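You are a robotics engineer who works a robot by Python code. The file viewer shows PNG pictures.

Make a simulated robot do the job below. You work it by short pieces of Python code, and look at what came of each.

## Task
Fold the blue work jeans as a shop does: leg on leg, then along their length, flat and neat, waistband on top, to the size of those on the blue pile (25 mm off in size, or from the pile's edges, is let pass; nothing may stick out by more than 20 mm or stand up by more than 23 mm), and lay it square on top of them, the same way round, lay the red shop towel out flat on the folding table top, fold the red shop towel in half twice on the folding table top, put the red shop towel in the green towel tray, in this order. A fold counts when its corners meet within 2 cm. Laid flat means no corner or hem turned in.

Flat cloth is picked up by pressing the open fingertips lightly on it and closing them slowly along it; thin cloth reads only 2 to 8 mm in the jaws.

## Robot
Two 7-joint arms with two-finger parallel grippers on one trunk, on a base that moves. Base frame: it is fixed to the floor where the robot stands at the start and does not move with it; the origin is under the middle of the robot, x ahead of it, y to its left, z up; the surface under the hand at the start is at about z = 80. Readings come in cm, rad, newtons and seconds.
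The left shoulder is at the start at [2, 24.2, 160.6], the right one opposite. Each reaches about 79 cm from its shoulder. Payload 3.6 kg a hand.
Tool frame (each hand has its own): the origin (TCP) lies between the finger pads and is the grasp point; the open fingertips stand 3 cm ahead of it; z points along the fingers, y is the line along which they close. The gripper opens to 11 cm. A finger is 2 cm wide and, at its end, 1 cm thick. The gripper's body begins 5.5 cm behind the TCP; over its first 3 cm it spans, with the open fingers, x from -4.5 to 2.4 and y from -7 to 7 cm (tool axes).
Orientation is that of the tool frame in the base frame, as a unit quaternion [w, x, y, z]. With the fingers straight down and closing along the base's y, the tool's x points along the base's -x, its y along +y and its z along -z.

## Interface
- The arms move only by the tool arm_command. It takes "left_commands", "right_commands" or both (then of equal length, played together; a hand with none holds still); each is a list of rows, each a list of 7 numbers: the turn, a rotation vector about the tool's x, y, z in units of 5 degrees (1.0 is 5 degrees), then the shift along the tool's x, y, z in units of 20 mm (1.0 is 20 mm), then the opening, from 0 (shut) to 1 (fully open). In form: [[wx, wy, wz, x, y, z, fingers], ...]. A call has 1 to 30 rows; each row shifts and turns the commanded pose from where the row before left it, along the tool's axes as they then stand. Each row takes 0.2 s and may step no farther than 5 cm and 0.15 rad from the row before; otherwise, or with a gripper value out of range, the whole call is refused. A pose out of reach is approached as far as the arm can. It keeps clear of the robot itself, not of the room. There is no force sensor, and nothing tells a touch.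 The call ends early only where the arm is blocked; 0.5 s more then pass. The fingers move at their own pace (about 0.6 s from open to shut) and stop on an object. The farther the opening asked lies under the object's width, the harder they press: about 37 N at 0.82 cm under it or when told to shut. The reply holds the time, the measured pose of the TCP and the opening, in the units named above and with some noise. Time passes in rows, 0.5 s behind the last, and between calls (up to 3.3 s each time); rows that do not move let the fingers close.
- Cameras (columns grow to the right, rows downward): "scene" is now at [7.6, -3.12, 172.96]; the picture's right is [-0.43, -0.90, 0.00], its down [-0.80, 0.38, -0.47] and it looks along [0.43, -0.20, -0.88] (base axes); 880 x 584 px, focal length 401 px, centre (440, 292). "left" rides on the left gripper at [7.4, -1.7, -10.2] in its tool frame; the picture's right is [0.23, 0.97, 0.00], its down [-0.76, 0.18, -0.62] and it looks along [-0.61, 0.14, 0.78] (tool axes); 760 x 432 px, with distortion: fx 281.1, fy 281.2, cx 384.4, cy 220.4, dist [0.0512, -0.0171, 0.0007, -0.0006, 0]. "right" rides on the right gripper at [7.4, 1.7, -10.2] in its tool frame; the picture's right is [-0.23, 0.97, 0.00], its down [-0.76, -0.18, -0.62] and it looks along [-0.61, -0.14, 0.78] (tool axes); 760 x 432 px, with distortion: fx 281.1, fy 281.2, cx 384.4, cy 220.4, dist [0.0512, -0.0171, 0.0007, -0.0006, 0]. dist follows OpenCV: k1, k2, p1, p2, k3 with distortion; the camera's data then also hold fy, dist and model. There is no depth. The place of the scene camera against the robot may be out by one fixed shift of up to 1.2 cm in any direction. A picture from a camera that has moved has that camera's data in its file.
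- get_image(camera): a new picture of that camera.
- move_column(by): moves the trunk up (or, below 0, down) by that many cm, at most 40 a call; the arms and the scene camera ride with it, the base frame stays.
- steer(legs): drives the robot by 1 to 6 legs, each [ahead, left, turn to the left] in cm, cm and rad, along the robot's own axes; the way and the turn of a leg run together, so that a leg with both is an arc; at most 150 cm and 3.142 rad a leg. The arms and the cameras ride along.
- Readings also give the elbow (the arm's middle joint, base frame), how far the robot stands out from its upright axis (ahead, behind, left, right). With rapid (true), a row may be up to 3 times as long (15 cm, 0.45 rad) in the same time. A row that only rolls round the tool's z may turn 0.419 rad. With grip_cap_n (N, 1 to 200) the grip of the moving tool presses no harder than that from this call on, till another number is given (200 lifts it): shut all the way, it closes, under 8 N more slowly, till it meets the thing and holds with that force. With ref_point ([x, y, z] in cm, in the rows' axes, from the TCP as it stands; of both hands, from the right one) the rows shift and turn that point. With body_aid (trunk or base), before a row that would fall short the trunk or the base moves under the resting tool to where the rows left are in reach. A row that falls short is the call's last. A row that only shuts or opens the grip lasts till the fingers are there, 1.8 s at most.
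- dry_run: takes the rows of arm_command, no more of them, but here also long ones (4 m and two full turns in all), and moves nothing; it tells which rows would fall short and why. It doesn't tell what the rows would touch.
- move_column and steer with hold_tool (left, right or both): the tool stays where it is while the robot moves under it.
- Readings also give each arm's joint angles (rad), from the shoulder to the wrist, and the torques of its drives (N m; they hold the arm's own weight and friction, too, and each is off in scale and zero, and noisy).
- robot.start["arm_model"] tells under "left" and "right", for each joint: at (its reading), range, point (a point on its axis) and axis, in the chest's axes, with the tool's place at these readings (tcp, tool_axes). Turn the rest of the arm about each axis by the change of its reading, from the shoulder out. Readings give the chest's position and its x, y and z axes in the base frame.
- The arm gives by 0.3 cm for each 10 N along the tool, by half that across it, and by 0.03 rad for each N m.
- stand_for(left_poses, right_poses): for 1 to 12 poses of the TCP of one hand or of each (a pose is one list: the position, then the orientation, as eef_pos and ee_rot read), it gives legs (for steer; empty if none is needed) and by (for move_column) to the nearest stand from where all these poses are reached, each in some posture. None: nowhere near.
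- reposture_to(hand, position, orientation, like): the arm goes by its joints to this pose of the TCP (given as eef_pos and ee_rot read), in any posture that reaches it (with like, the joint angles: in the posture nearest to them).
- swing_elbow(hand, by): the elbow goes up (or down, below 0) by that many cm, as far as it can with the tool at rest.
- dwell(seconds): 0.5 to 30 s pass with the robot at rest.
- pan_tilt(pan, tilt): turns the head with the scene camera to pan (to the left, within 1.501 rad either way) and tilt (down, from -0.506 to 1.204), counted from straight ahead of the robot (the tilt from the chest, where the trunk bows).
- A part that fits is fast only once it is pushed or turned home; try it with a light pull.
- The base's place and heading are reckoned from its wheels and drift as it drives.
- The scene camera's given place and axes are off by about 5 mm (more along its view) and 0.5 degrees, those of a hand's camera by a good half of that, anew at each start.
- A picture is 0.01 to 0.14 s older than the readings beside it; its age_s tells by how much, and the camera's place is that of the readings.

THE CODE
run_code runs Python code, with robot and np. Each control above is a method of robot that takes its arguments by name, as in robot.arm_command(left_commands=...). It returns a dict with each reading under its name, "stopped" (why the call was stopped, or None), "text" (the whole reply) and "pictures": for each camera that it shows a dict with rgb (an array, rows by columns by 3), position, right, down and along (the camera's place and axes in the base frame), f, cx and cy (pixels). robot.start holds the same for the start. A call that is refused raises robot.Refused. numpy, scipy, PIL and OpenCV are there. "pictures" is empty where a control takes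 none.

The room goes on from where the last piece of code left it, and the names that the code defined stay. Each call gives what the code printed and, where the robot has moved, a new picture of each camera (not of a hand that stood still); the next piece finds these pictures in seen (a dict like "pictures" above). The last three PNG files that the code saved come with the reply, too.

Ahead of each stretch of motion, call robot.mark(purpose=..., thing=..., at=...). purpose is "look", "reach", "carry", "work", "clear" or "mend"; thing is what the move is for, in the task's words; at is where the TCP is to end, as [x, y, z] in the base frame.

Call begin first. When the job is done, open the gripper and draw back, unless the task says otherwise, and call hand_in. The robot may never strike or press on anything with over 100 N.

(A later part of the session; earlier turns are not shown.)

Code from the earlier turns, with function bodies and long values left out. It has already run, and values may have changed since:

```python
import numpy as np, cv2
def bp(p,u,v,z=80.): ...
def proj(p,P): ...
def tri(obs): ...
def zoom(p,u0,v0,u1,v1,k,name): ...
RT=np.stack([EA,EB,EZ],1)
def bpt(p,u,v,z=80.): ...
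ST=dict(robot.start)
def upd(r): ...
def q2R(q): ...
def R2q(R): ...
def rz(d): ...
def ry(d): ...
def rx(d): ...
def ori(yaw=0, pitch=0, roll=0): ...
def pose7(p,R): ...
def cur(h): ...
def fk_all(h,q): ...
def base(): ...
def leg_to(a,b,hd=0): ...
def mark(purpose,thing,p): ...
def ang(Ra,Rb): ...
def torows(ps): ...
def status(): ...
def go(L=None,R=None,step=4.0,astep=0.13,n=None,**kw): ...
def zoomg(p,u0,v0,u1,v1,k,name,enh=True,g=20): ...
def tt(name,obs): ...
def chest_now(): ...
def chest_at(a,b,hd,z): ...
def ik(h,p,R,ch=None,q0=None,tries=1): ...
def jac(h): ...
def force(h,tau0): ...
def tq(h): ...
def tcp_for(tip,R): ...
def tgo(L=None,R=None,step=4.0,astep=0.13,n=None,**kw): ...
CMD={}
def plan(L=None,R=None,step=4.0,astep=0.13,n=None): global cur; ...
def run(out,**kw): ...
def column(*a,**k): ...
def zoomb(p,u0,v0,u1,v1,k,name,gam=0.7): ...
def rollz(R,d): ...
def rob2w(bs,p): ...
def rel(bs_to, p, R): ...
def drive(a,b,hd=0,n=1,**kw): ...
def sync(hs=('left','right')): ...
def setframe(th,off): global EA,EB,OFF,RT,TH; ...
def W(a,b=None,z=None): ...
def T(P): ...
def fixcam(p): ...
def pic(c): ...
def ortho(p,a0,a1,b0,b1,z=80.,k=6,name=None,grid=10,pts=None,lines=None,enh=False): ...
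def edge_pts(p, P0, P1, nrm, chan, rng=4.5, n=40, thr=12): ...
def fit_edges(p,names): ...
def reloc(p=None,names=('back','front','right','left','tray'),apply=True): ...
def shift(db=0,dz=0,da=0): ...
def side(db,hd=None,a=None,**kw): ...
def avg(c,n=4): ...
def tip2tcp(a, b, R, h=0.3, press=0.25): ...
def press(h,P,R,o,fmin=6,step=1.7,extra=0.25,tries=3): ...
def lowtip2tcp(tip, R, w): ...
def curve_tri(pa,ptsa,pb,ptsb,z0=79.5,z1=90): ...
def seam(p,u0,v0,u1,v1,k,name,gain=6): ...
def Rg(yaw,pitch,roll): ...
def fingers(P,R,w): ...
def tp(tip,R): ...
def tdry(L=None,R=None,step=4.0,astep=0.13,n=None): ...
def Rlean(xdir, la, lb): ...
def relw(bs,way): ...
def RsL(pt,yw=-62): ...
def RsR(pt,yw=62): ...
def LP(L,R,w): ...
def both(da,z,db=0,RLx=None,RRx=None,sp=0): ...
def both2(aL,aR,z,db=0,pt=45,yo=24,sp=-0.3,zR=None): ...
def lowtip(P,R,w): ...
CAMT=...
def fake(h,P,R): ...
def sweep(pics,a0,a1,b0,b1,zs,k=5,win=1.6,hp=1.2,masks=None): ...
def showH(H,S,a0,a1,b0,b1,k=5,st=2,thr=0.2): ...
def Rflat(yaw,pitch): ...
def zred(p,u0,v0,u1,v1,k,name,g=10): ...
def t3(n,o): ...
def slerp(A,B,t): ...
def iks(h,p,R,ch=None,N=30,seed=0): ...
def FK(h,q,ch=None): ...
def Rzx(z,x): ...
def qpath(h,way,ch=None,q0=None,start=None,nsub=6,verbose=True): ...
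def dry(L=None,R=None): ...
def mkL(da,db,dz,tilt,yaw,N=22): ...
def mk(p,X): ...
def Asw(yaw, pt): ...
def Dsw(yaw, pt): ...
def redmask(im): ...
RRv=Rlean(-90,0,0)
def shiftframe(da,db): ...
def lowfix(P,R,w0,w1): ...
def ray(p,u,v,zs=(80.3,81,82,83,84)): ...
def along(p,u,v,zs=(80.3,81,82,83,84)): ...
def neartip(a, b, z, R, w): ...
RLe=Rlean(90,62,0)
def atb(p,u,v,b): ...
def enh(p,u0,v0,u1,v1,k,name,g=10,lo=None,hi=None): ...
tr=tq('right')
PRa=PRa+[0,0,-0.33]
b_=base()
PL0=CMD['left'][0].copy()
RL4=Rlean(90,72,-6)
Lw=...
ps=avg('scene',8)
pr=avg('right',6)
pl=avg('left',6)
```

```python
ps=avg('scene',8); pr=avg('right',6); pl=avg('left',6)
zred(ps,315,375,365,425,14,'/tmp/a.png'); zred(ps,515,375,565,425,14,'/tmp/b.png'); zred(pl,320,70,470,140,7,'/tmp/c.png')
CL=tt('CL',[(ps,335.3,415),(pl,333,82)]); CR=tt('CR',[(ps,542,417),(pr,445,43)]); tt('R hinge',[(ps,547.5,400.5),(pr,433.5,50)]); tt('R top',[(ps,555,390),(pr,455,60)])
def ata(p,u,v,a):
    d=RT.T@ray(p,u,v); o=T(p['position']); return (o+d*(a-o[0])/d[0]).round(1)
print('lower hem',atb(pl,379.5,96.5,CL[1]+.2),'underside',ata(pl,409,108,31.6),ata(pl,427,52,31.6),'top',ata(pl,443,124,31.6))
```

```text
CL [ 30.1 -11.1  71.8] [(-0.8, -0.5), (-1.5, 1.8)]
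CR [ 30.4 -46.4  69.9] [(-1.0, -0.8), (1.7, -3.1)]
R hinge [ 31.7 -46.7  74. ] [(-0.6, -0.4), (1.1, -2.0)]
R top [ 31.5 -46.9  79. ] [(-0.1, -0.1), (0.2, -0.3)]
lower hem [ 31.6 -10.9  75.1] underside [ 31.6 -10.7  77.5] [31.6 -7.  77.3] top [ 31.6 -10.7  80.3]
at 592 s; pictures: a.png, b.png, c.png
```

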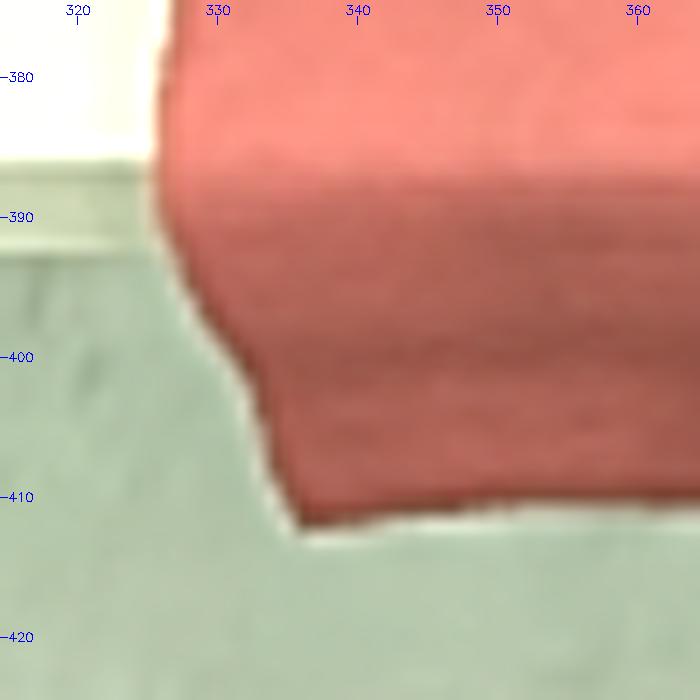

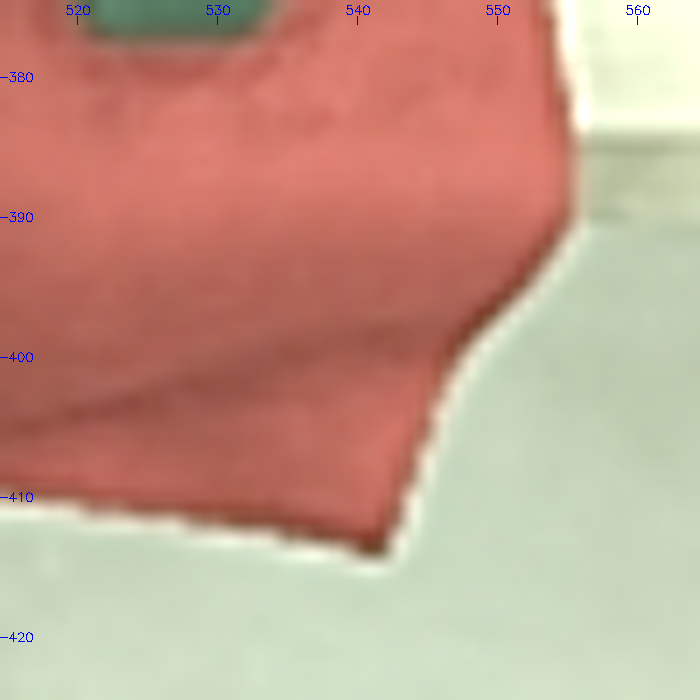

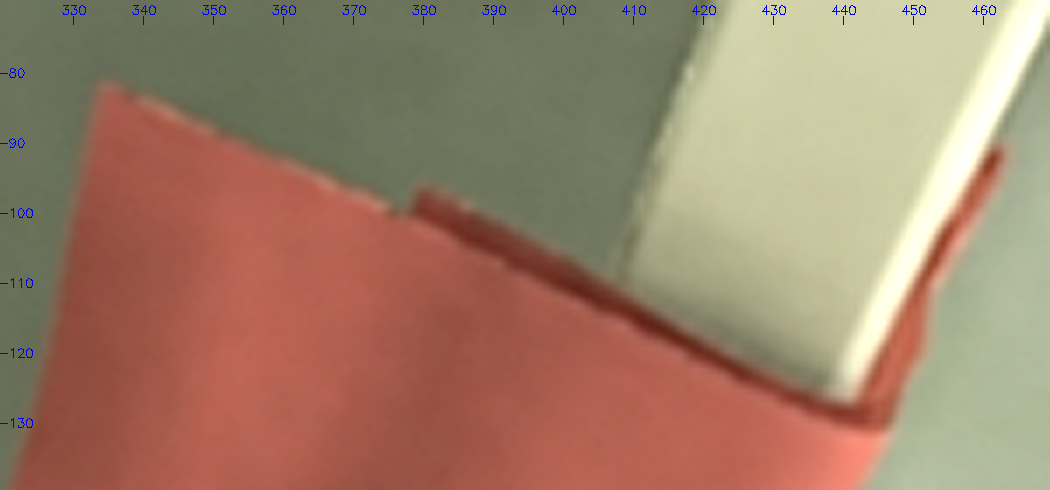

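```python
CL=tt('CL',[(ps,336,412),(pl,334,81)]); pr=avg('right',4); zred(pr,420,20,480,80,12,'/tmp/b.png'); CR=tt('CR',[(ps,542,414.5),(pr,443,43)])
def Bside(yaw,pitch,roll=0):  # fingers along heading yaw, pitched down by pitch, camera down then rolled
    z=rz(yaw)@np.array([np.cos(np.radians(pitch)),0,-np.sin(np.radians(pitch))]); return rollz(Rzx(z,(0,0,-1)),roll)
GL=Bside(-62,5); GR=Bside(62,10)
PGL=CL+[0,-0.1,1.15]; PGR=CR+[0,0.1,1.15]
preL=PGL-5*GL[:,2]; preR=PGR-5*GR[:,2]
def bodypts(P,R,w=3):
    pts=[(x,y,z) for x in(-2.4,2.4) for y in (-7,7) for z in (-5.5,-8.5)]+[(-4.5,y,z) for y in(-2.5,2.5) for z in(-5.5,-9)]
    return np.array([P+R@np.array(p) for p in pts])
for P,R in ((PGL,GL),(PGR,GR)):
    bp_=bodypts(P,R); m=bp_[:,0]>31; print(bp_[m].round(1).tolist(),'| bump',bp_[8:].round(1).tolist())
print(tdry(L=[(preL,GL,.3),(PGL,GL,.3)]))
print(tdry(R=[((31,-46,89),Rlean(-90,20,10),.3),((22,-52,82),slerp(RRv,GR,.7),.3),(preR+[-2,0,1],GR,.3),(PGR,GR,.3)]))
qpath('left',[(preL,GL,.3),(PGL,GL,.3)]); qpath('right',[((31,-46,89),Rlean(-90,20,10),.3),((22,-52,82),slerp(RRv,GR,.7),.3),(preR+[-2,0,1],GR,.3),(PGR,GR,.3)])
```

```text
CL [ 30.6 -11.1  71.7] [(-0.6, -0.4), (-1.1, 1.3)]
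CR [ 30.6 -46.4  70.3] [(-0.6, -0.5), (1.0, -1.9)]
[[34.3, -3.3, 75.7], [32.9, -0.7, 76.0], [34.1, -2.9, 70.9], [32.7, -0.3, 71.2]] | bump [[26.0, -7.9, 77.8], [24.4, -4.8, 78.1], [30.4, -5.6, 77.8], [28.8, -2.5, 78.1]]
[[34.5, -54.0, 74.8], [33.1, -56.6, 75.3], [34.1, -54.7, 70.1], [32.7, -57.3, 70.6]] | bump [[30.7, -51.6, 76.9], [29.0, -54.6, 77.5], [26.2, -49.2, 76.9], [24.6, -52.3, 77.5]]
left hand would fall short: row 12, 13 (row 12: joint 7 at its end (1 is at the shoulder); short by 0.9 cm and 0.122 rad; another posture of the arm reaches the last pose; with body_aid the robot looks for a place from which the rows are in reach)
OK
[28. -7. 73.] 6.25 [ 0.84  0.8  -2.2   1.4  -1.57 -1.1   2.97]
[ 31. -11.  73.] 5.66 [ 0.82  0.71 -2.13  1.35 -1.57 -1.04  2.97]
[ 31 -46  89] 0.0 [ 0.82  0.89 -1.32  2.22  1.06 -1.51  0.21]
[ 22 -52  82] 0.0 [-0.1   1.14 -0.73  1.92  2.25 -0.4  -1.67]
[ 26. -51.  73.] 0.0 [-0.03  0.56 -0.46  1.12  2.81 -1.16 -2.04]
[ 31. -46.  71.] 0.0 [ 0.14  0.42 -0.52  0.93  2.75 -1.15 -2.05]
at 592 s; pictures: scene, b.png
```

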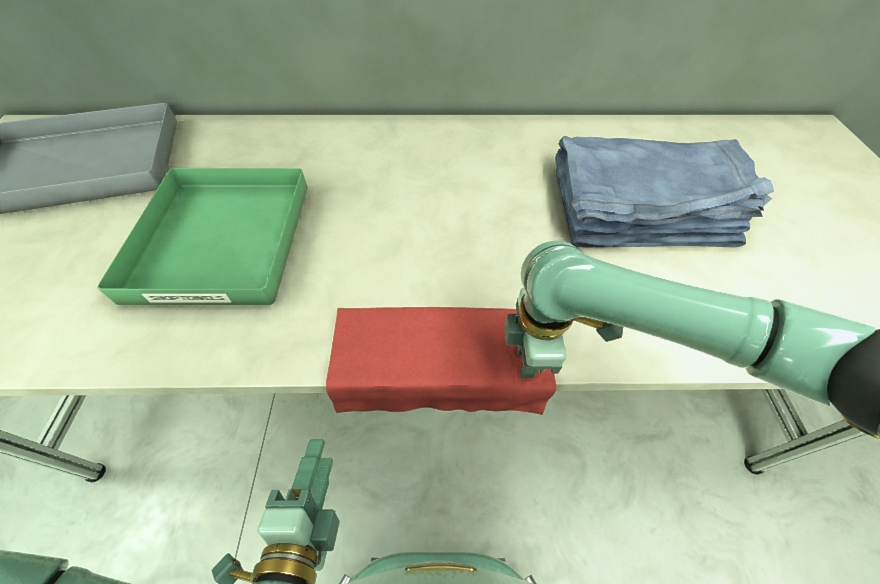

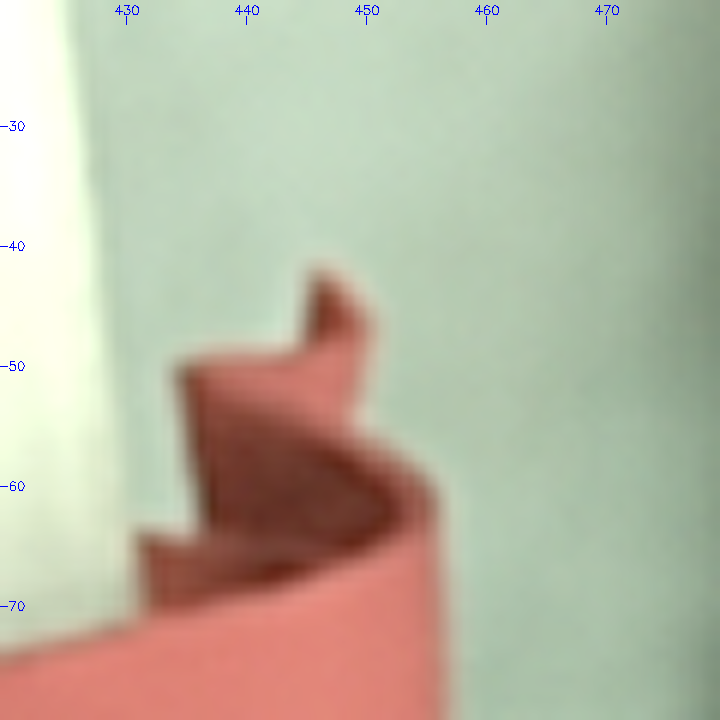

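```python
def Bs(h,yaw,pitch,xa):
    # fingers point inward: heading yaw from +a, pitched down; camera up (xa=0) rolled toward +a by xa degrees
    s=-1 if h=='left' else 1
    z=rz(s*yaw)@np.array([np.cos(np.radians(pitch)),0,-np.sin(np.radians(pitch))]); R=Rzx(z,(0,0,1))
    R1=rollz(R,xa); R2=rollz(R,-xa); return R1 if R1[0,0]>R2[0,0] else R2
GL=Bs('left',60,4,0); GR=Bs('right',60,10,0)
preL=PGL-5*GL[:,2]; preR=PGR-5*GR[:,2]
for P,R,h in ((PGL,GL,'left'),(PGR,GR,'right')):
    bp_=bodypts(P,R); m=bp_[:,0]>31; print(bp_[m].round(1).tolist(),'cam',(P+R@np.array(CAMT[h][0])).round(1))
def cont(h,b):
    return [((25,b,76),Bs(h,60,10,30),0),((25,b,84),Bs(h,62,20,70),0),((33,b,98),Bs(h,60,30,95),0),((48,b,104),Bs(h,55,30,110),0),((48,b,97),Bs(h,55,35,110),0),((36,b,99),Bs(h,62,38,100),0),((26,b,91),Bs(h,72,45,90),0),((22.5,b,83.2),Bs(h,78,48,90),0)]
wl=[(preL,GL,.3),(PGL,GL,.3)]; wr=[((31,-46,89),Rlean(-90,20,10),.3),((22,-52,82),slerp(RRv,GR,.7),.3),(preR+[-2,0,1],GR,.3),(PGR,GR,.3)]
print(tdry(L=wl)); print(tdry(R=wr))
print(dry(L=wl+cont('left',-11))['text']); print(dry(R=wr+cont('right',-46.4))['text'])
qpath('left',wl+cont('left',-11),nsub=3); qpath('right',wr+cont('right',-46.4),nsub=3)
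```

```text
[[33.9, -2.8, 70.8], [32.4, -0.3, 71.0], [34.0, -3.1, 75.6], [32.5, -0.5, 75.8]] cam [27.3 -2.  80.9]
[[33.8, -54.8, 70.1], [32.3, -57.4, 70.6], [34.2, -54.1, 74.8], [32.7, -56.7, 75.3]] cam [ 27.7 -54.7  80.5]
OK
OK
every row is in reach
every row is in reach
[28. -7. 73.] 0.0 [ 0.84  0.54 -2.54  0.93 -1.31 -1.7   0.5 ]
[ 31. -11.  73.] 0.0 [ 0.86  0.45 -2.53  0.9  -1.29 -1.61  0.47]
[ 25 -11  76] 0.0 [ 0.99  0.65 -2.54  1.39 -1.39 -1.39  0.61]
[ 25 -11  84] 0.0 [ 1.29  0.93 -2.54  1.88 -1.53 -0.88  0.98]
[ 33 -11  98] 0.0 [ 1.88  1.13 -2.54  2.2  -1.23 -0.2   1.06]
[ 48 -11 104] 0.0 [ 1.67  1.   -1.96  1.79 -1.02  0.23  1.1 ]
[ 48 -11  97] 0.0 [ 1.56  0.92 -1.99  1.69 -1.03  0.2   1.07]
[ 36 -11  99] 0.0 [ 1.79  1.14 -2.25  2.13 -1.76  0.19  1.55]
[ 26 -11  91] 0.0 [ 1.52  1.19 -2.25  2.23 -2.24  0.25  1.5 ]
[ 22. -11.  83.] 0.0 [ 1.25  1.09 -2.19  2.08 -2.41  0.19  1.5 ]
[ 31 -46  89] 0.0 [ 0.81  0.89 -1.3   2.22  1.06 -1.52  0.21]
[ 22 -52  82] 0.0 [ 0.67  1.14 -1.97  2.01 -1.07 -1.   -0.2 ]
[ 26. -51.  73.] 0.0 [ 0.76  0.74 -2.17  1.15 -1.78 -1.29  0.3 ]
[ 31. -46.  71.] 0.0 [ 0.76  0.56 -2.14  0.95 -1.76 -1.25  0.37]
[ 25. -46.  76.] 0.0 [ 0.82  0.77 -2.2   1.39 -1.72 -1.16  0.6 ]
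[ 25. -46.  84.] 0.0 [ 1.15  1.   -2.32  1.88 -1.67 -0.73  0.96]
[ 33. -46.  98.] 0.0 [ 1.83  1.13 -2.47  2.2  -1.09 -0.18  0.9 ]
[ 48. -46. 104.] 0.0 [ 1.73  0.96 -2.04  1.79 -0.9   0.19  1.04]
[ 48. -46.  97.] 0.0 [ 1.6   0.88 -2.05  1.69 -0.91  0.16  1.  ]
[ 36. -46.  99.] 0.0 [ 1.73  1.13 -2.17  2.13 -1.84  0.22  1.6 ]
[ 26. -46.  91.] 0.0 [ 1.48  1.17 -2.2   2.23 -2.28  0.27  1.52]
[ 22. -46.  83.] 0.0 [ 1.23  1.07 -2.16  2.08 -2.43  0.21  1.52]
at 592 s; pictures: scene
```

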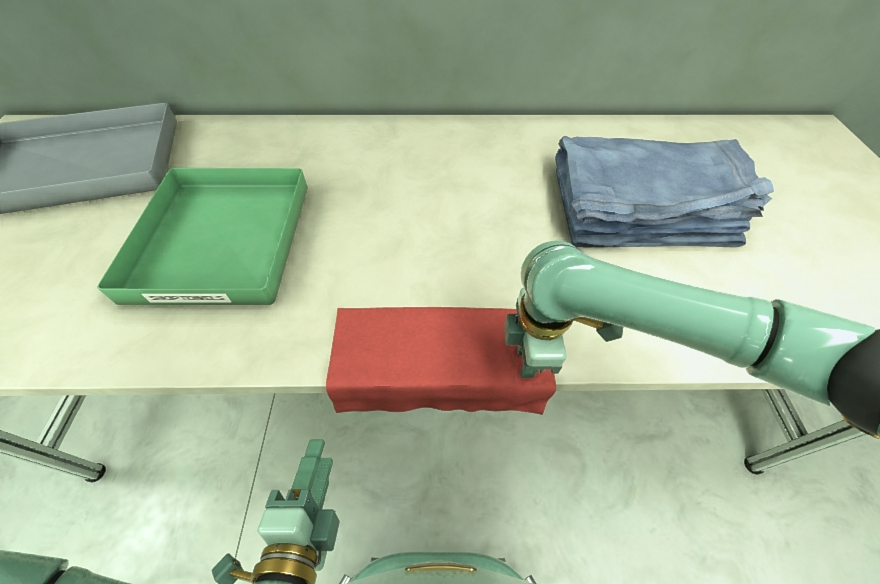

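```python
GL=Bs('left',57,3,0); GR=Bs('right',57,9,0)
PGL=np.array([29.5,-11.15,72.75]); preL=PGL-5*GL[:,2]
mark('mend','red shop towel',PGL)
tgo(L=[((21.5,-7,74),slerp(CMD['left'][1],GL,.85),.36),(preL,GL,.36)],step=3); status()
ps=avg('scene',6); pl=avg('left',6)
zred(ps,290,370,370,440,10,'/tmp/a.png'); zred(pl,280,30,500,230,5,'/tmp/b.png')
print(proj(pl,W(CL)).round(1))
```

```text
left err [ 0.16 -0.18  0.12] 0.4 w 3.89 rows 17
left [26.9 -7.1 73.1] z [ 0.54 -0.84 -0.05] y [-0.84 -0.54 -0.  ] w 3.89 q [ 0.7   0.64 -2.2   0.97 -1.6  -1.55  0.42] elb [ 13.  12. 103.]
right [ 35.7 -42.4  83.2] z [ 0. -0. -1.] y [-1.    0.01 -0.  ] w 2.81 q [ 0.97  0.54 -1.38  1.67  1.5  -1.74  0.07] elb [ 21. -67. 107.]
base [ -6.4 -28.6  -0.1] chest [ -3.  -28.8 125.3] t 596.1
[366.5 170.5]
at 596 s; pictures: scene, left, a.png, b.png
```

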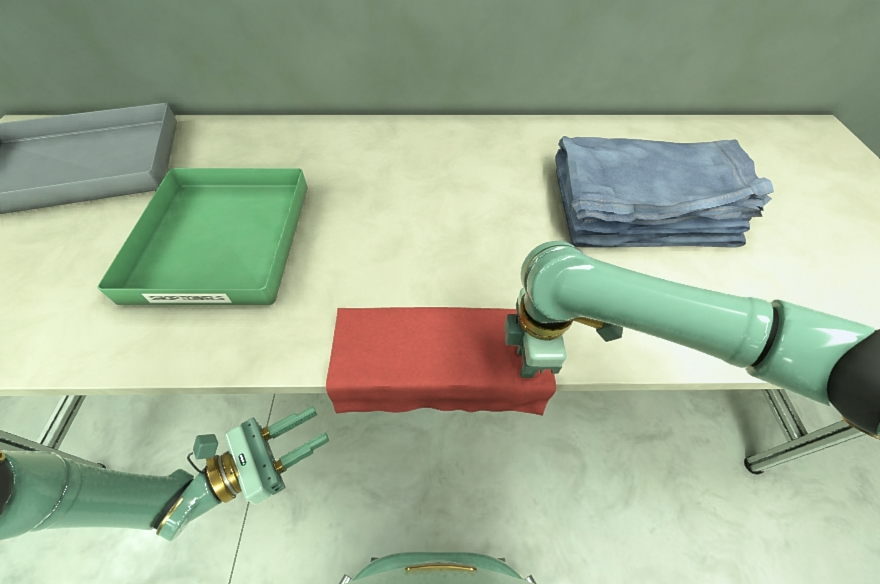

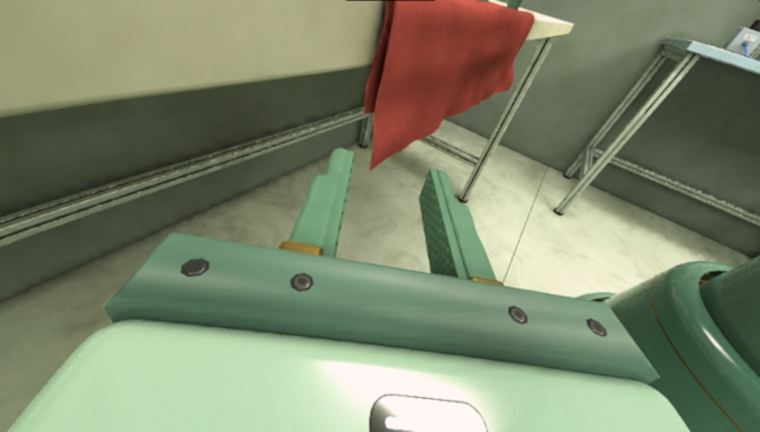

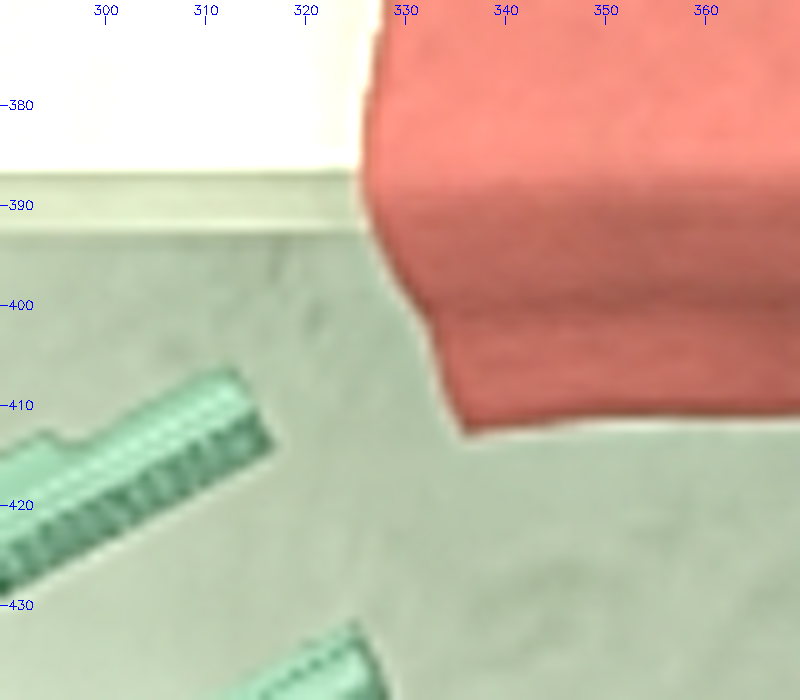

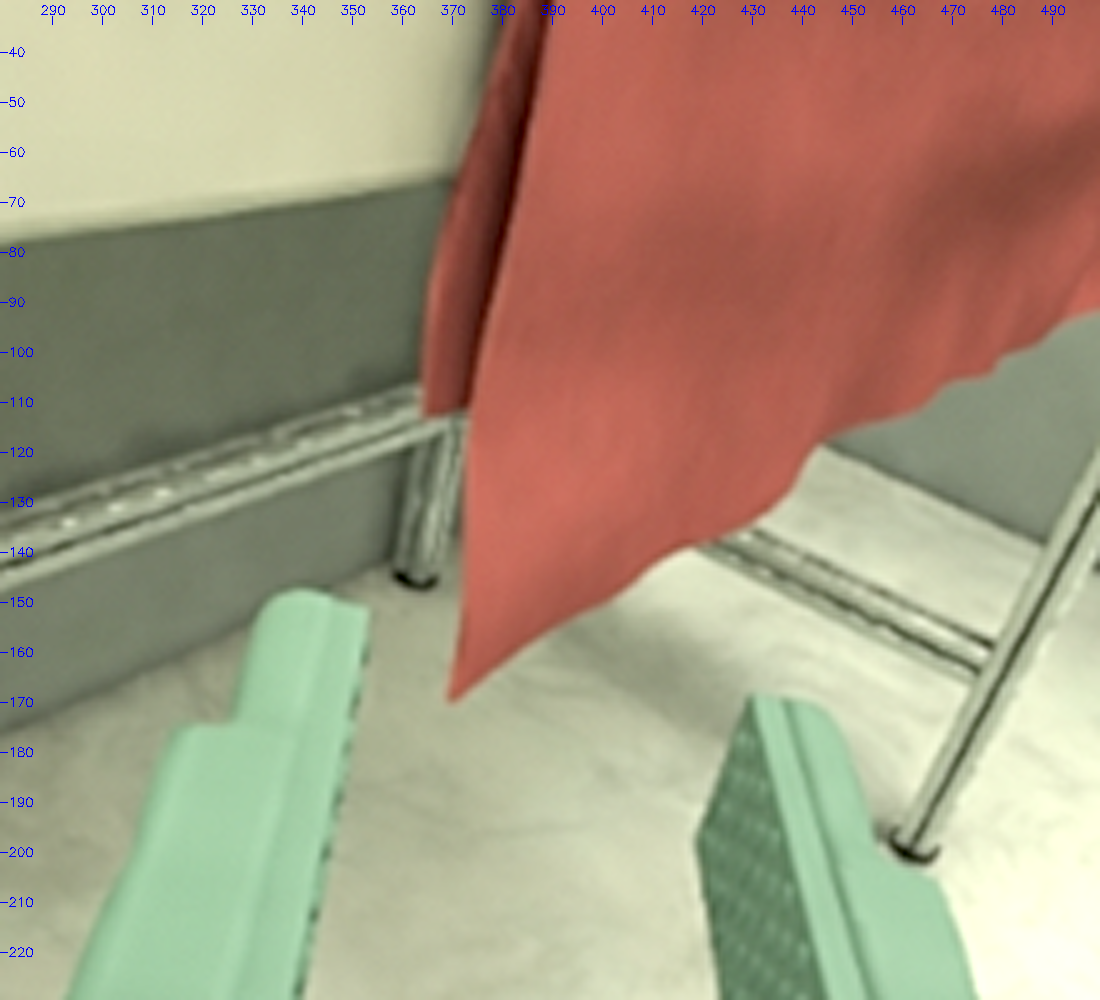

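```python
print(tt('CL',[(ps,336,413),(pl,369.5,170)]),atb(pl,364,113,-10.9))
mark('mend','red shop towel',PGL)
tgo(L=[(PGL,GL,.36),(PGL,GL,0),(PGL,GL,0)],n=[3,4,1]); print(ST['left_gripper_width'])
assert ST['left_gripper_width']>0.1
pl=avg('left',4); zred(pl,280,30,500,230,4,'/tmp/a.png')
PGR=np.array([29.5,-46.35,71.45]); preR=PGR-5*GR[:,2]
wr=[((34,-43.5,87.5),Rlean(-90,6,3),.3),((26,-48,87),slerp(RRv,GR,.3),.33),((20,-53,80),slerp(RRv,GR,.75),.36),((22.5,-53,73.5),GR,.36),(preR,GR,.36)]
o=plan(None,wr,4.0,0.13,None)['right']
bad=[]
for P,R,_ in o:
    pts=np.r_[bodypts(P,R),fingers(P,R,4).reshape(-1,3),[P+R@(np.array(CAMT['right'][0])+d) for d in np.array([[2,2.5,0],[2,-2.5,0],[2,2.5,-3],[2,-2.5,-3]])]]
    m=(pts[:,0]>30.6)&(pts[:,2]<80.1)&(pts[:,2]>76.3)
    if m.any(): bad.append((P.round(1),pts[m].round(1)))
print(bad)
print(tdry(R=wr))
```

```text
CL [ 30.4 -11.3  71.7] [(-0.1, -0.3), (0.7, 0.5)]
[ 30.43275975 -11.25771674  71.73299605] [ 31.4 -10.9  75.1]
left err [ 0.34 -0.2  -0.09] 0.2 w 0.2 rows 8
0.2
Traceback (most recent call last):
  File "code263", line 12, in <module>
    pts=np.r_[bodypts(P,R),fingers(P,R,4).reshape(-1,3),[P+R@(np.array(CAMT['right'][0])+d) for d in np.array([[2,2.5,0],[2,-2.5,0],[2,2.5,-3],[2,-2.5,-3]])]]
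                           ^^^^^^^^^^^^^^^^^^^^^^
AttributeError: 'list' object has no attribute 'reshape'
at 604 s; pictures: scene, left, a.png
```

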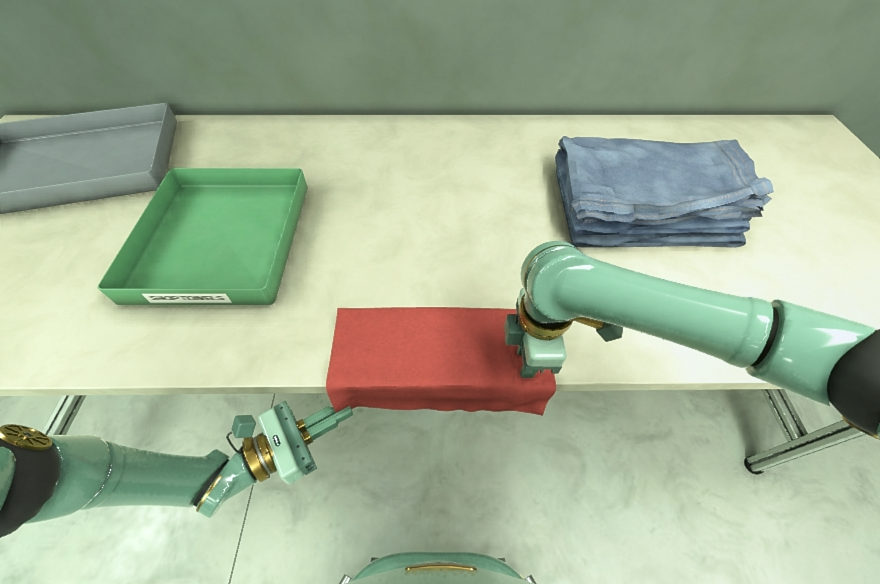

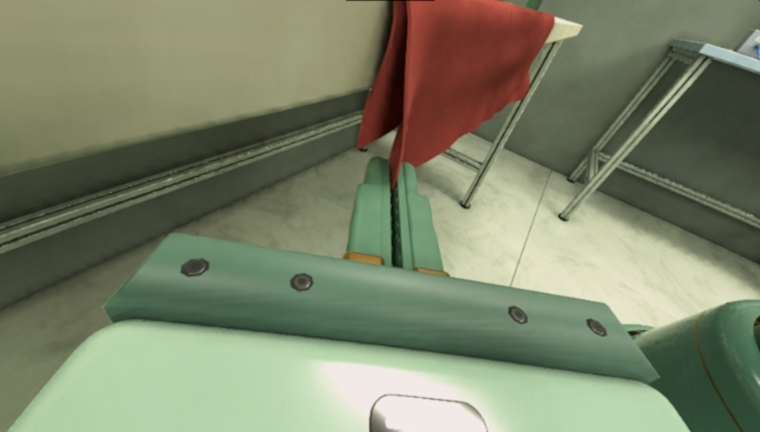

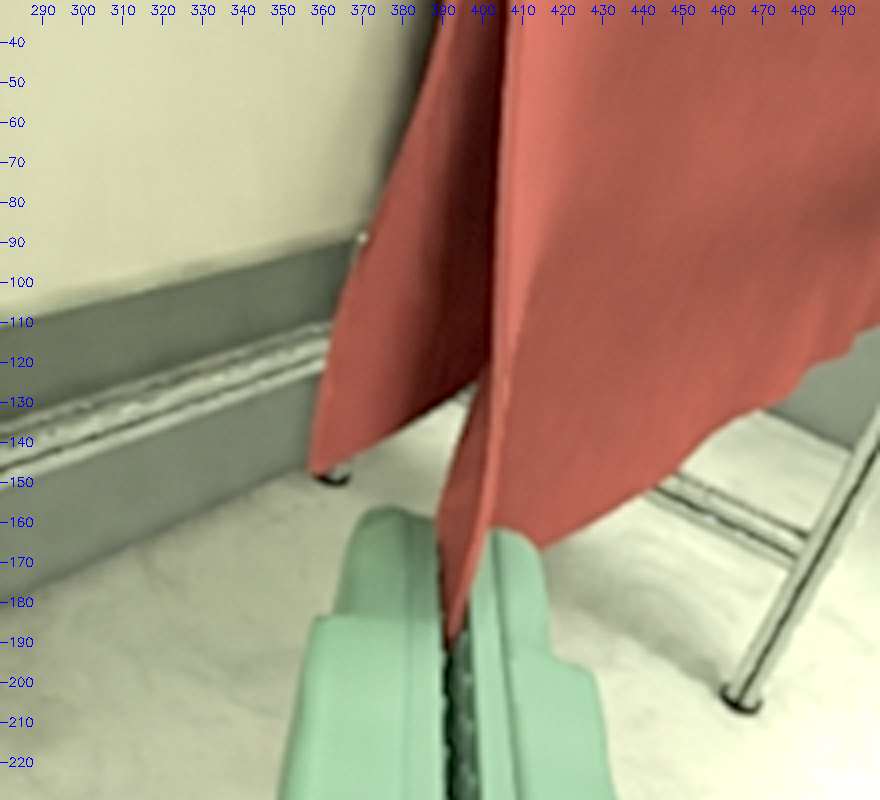

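```python
def handpts(h,P,R,w=4):
    f=[(x,s*(w/2+t),z) for x in(-1,1) for s in(-1,1) for t,z in((0,3),(1,3),(2,-.3),(2,-5))]
    c=np.array(CAMT[h][0]); cam=[c+d for d in np.array([[2,2.5,1.3],[2,-2.5,1.3],[3.5,2.5,-1],[3.5,-2.5,-1]])]
    return np.r_[bodypts(P,R),[P+R@np.array(p) for p in f+cam]]
o=plan(None,wr,4.0,0.13,None)['right']; bad=[]
for P,R,_ in o[2:]:
    pts=handpts('right',P,R); m=(pts[:,0]>30.6)&(pts[:,2]<80.5)&(pts[:,2]>76.3)
    if m.any(): bad.append((P.round(1),pts[m].round(1)))
print(bad); assert not bad
mark('mend','red shop towel',PGR)
tgo(R=wr); status()
ps=avg('scene',6); pr=avg('right',6)
zred(ps,510,370,590,440,10,'/tmp/a.png'); zred(pr,270,30,490,230,5,'/tmp/b.png')
print(proj(pr,W(CR)).round(1))
```

```text
[]
right err [-0.02 -0.09  0.06] 0.3 w 4.04 rows 26
left [ 29.8 -11.4  72.7] z [ 0.54 -0.84 -0.05] y [-0.84 -0.54 -0.  ] w 0.2 q [ 0.73  0.55 -2.18  0.94 -1.59 -1.46  0.39] elb [ 14.   9. 102.]
right [ 26.8 -50.6  72.3] z [ 0.54  0.83 -0.15] y [ 0.84 -0.54  0.  ] w 4.04 q [ 0.7   0.7  -2.12  1.06 -1.74 -1.34  0.32] elb [ 12. -71. 103.]
base [ -6.4 -28.6  -0.1] chest [ -3.  -28.9 125.3] t 609.5
[401.1 164.2]
at 609 s; pictures: scene, right, a.png, b.png
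```

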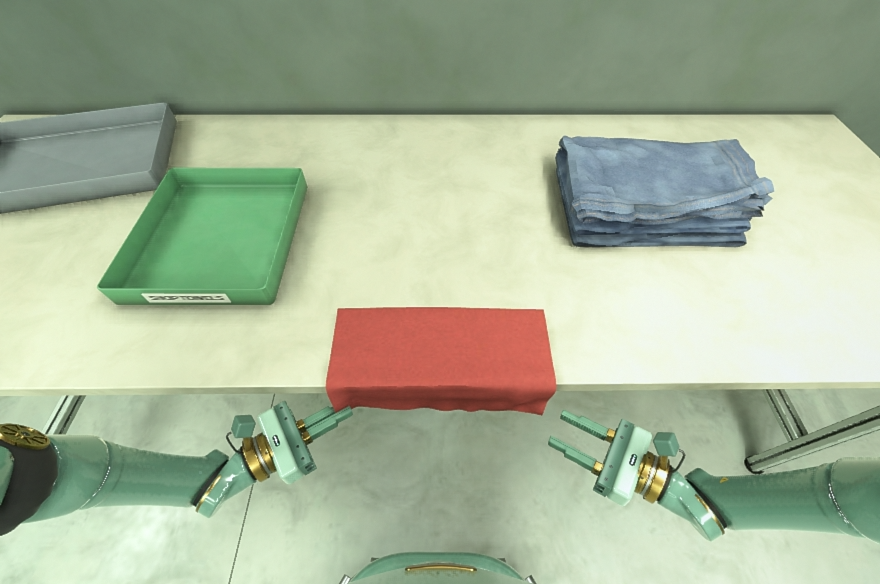

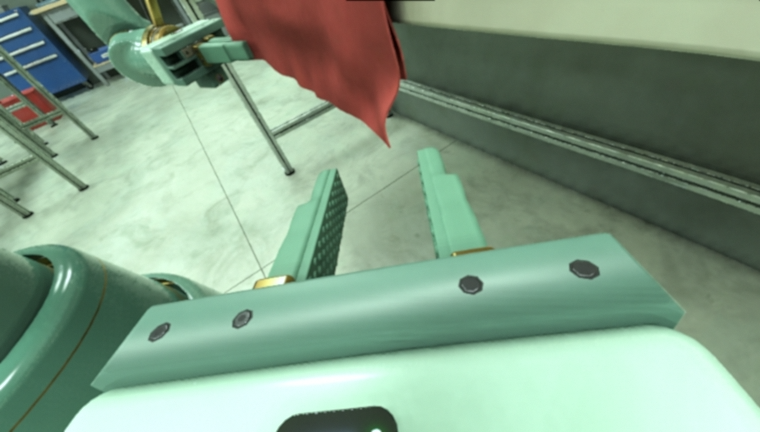

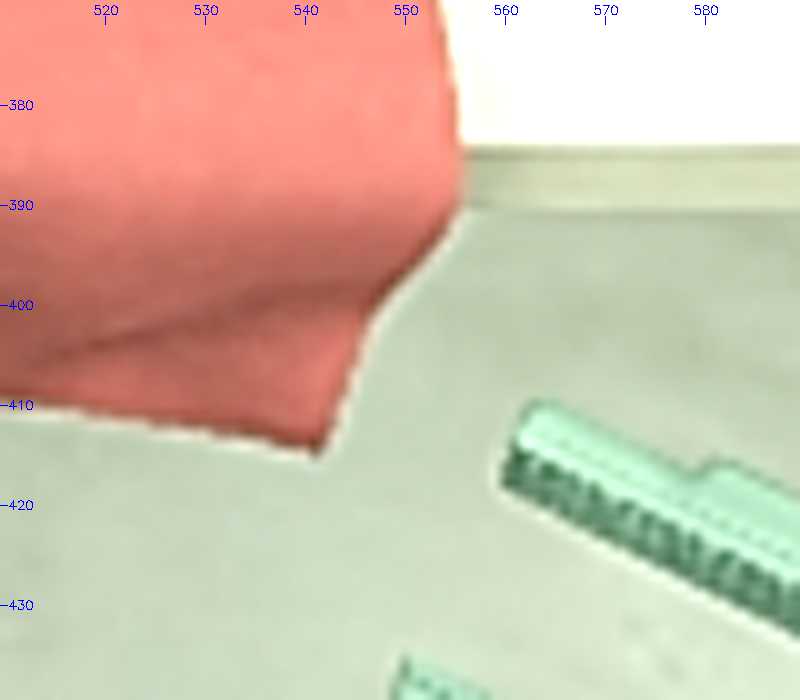

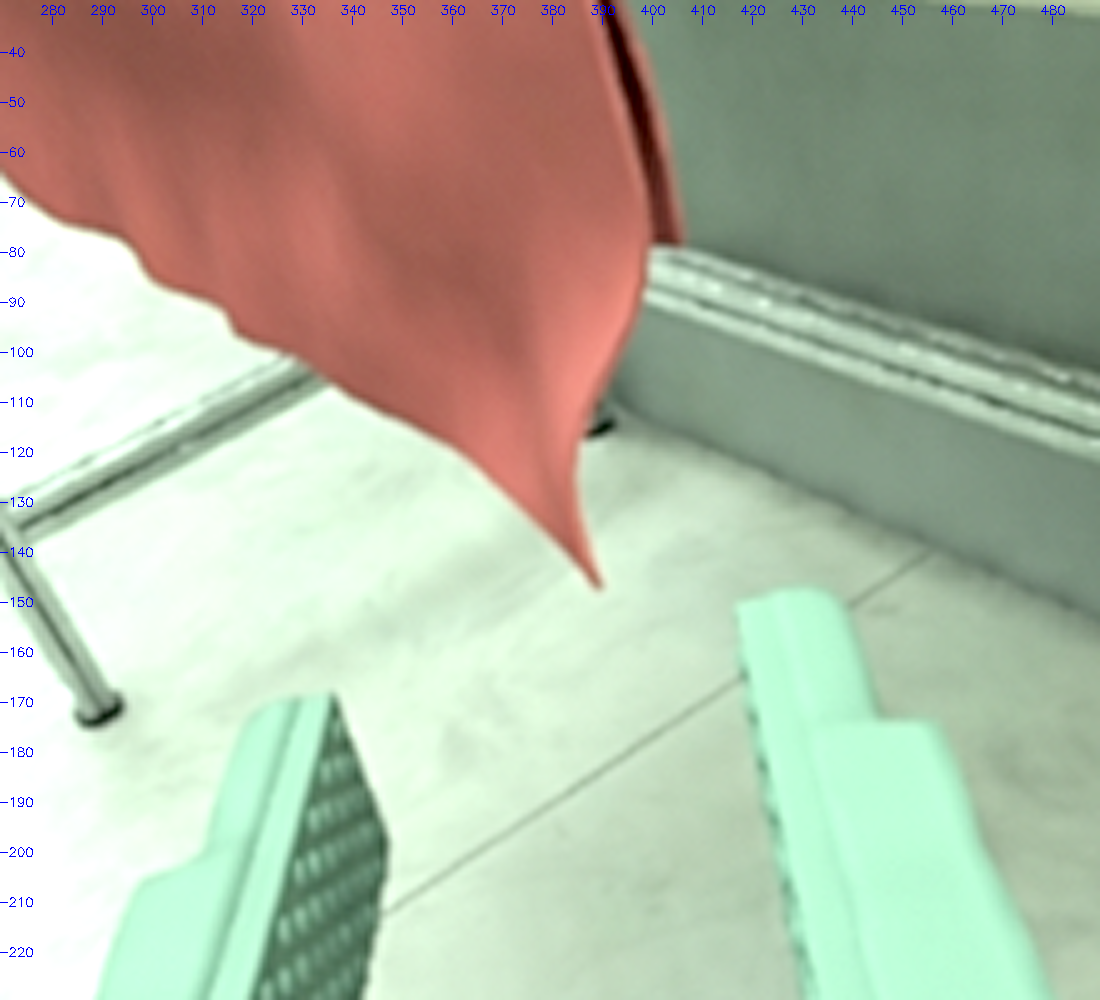

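```python
CR=tt('CR',[(ps,541.5,415),(pr,390,147.5)]); print(atb(pr,406,79,-46.5))
PGR=np.array([CR[0]-0.7,CR[1]+0.0,CR[2]+1.15]); print(PGR,bodypts(PGR,GR)[bodypts(PGR,GR)[:,0]>31].round(1))
assert 71<PGR[2]<72.9
mark('mend','red shop towel',PGR)
tgo(R=[(PGR,GR,.36),(PGR,GR,0),(PGR,GR,0)],n=[3,4,1]); print(ST['right_gripper_width']); status()
pr=avg('right',4); zred(pr,270,30,490,230,4,'/tmp/b.png')
```

```text
CR [ 30.2 -46.1  71.6] [(0.1, -0.8), (-1.8, 1.5)]
[ 31.9 -46.5  75. ]
[ 29.46579788 -46.09191803  72.74765509] [[ 32.2 -54.8  71.2]
 [ 32.6 -54.1  76. ]]
right err [ 0.01 -0.08 -0.05] 0.2 w 0.24 rows 8
0.24
left [ 29.8 -11.4  72.7] z [ 0.54 -0.84 -0.05] y [-0.84 -0.54 -0.  ] w 0.2 q [ 0.73  0.55 -2.18  0.93 -1.59 -1.46  0.39] elb [ 14.   9. 102.]
right [ 29.5 -46.2  72.7] z [ 0.54  0.83 -0.15] y [ 0.84 -0.55  0.  ] w 0.24 q [ 0.76  0.62 -2.14  1.1  -1.69 -1.24  0.25] elb [ 14. -69. 103.]
base [ -6.4 -28.6  -0.1] chest [ -3.  -28.9 125.3] t 616.7
at 617 s; pictures: scene, right, b.png
```

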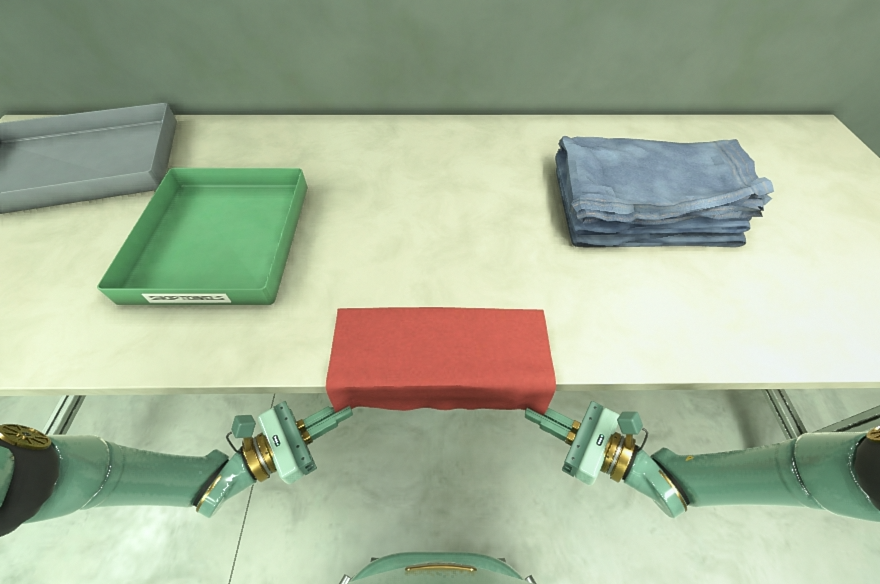

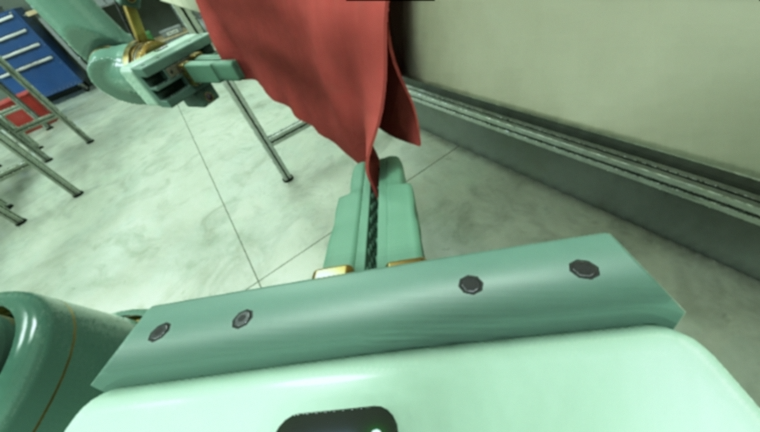

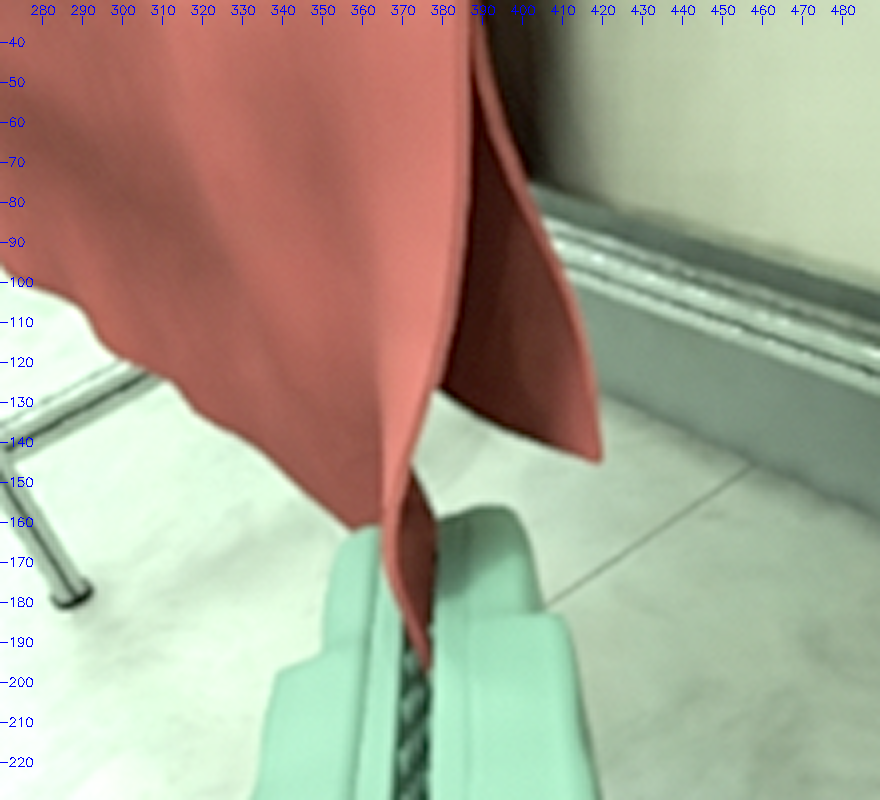

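```python
bL,bR=-11.35,-46.1
def both(lst): return [((a,bL,z),Bs('left',y,p,x),0) for a,z,y,p,x in lst],[((a,bR,z),Bs('right',y,p,x),0) for a,z,y,p,x in lst]
Lw,Rw=both([(26.3,73.8,57,6,8),(25,79,59,12,40),(27,87,61,22,78),(35,98,60,30,95),(47,105,57,30,110)])
for h,w in (('left',Lw),('right',Rw)):
    o=plan(*( (w,None) if h=='left' else (None,w)),3.5,0.13,None)[h]
    for P,R,_ in o[1:]:
        pts=handpts(h,P,R,0.2); m=(pts[:,0]>31.0)&(pts[:,2]<81)&(pts[:,2]>76.6)
        if m.any(): print(h,P.round(1),pts[m].round(1))
print(tdry(L=Lw,R=Rw,step=3.5))
```

```text
OK
at 617 s; pictures: scene
```

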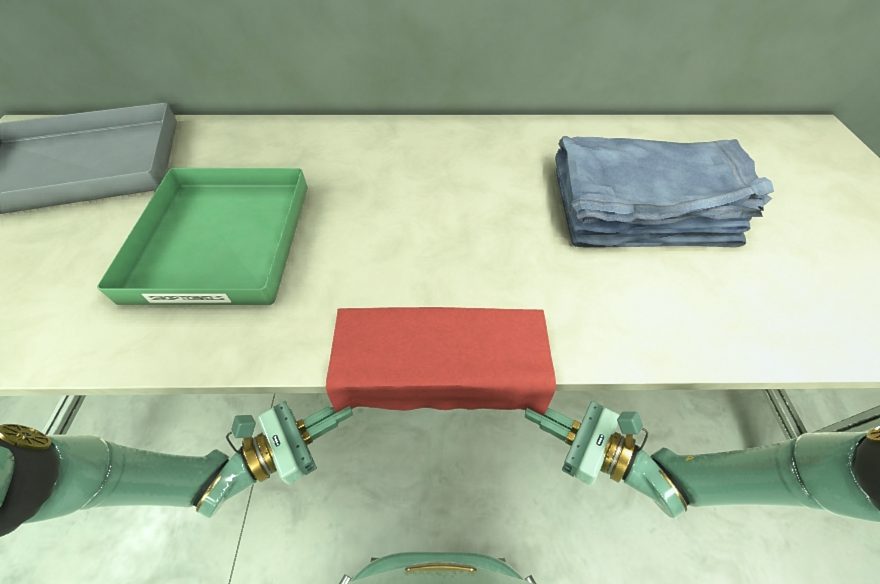

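```python
mark('mend','red shop towel',(57,bR,105))
tgo(L=Lw,R=Rw,step=3.5)
drive(3.6,-28.6,0); reloc(names=('back','front')); status()
ps=avg('scene',6); pr=avg('right',3); pl=avg('left',3)
ortho(ps,26,70,-56,4,z=80.2,k=16,name='/tmp/c.png',grid=5);
```

```text
left err [-0.31  0.02  0.  ] 0.3 w 0.2 rows 21
right err [ 0.15 -0.32 -0.04] 0.7 w 0.24 rows 21
base [  4.  -28.6  -0.3] None
fit [ 0.07 -0.02  0.  ]  back:30/33 med 0.01 front:18/21 med 0.05
base now [  4.  -28.6  -0.2]
left [ 57.  -11.4 105. ] z [ 0.47 -0.73 -0.5 ] y [ 0.55 -0.21  0.81] w 0.2 q [ 1.77  1.01 -2.05  1.85 -0.9   0.23  1.01] elb [ 28.  20. 126.]
right [ 57.3 -46.3 105. ] z [ 0.46  0.73 -0.5 ] y [-0.54 -0.21 -0.81] w 0.24 q [ 1.7   1.01 -1.95  1.82 -0.97  0.27  1.03] elb [ 28. -78. 125.]
base [  4.  -28.6  -0.2] chest [  7.1 -29.  125.2] t 623.6
at 624 s; pictures: scene, right, left, c.png
```

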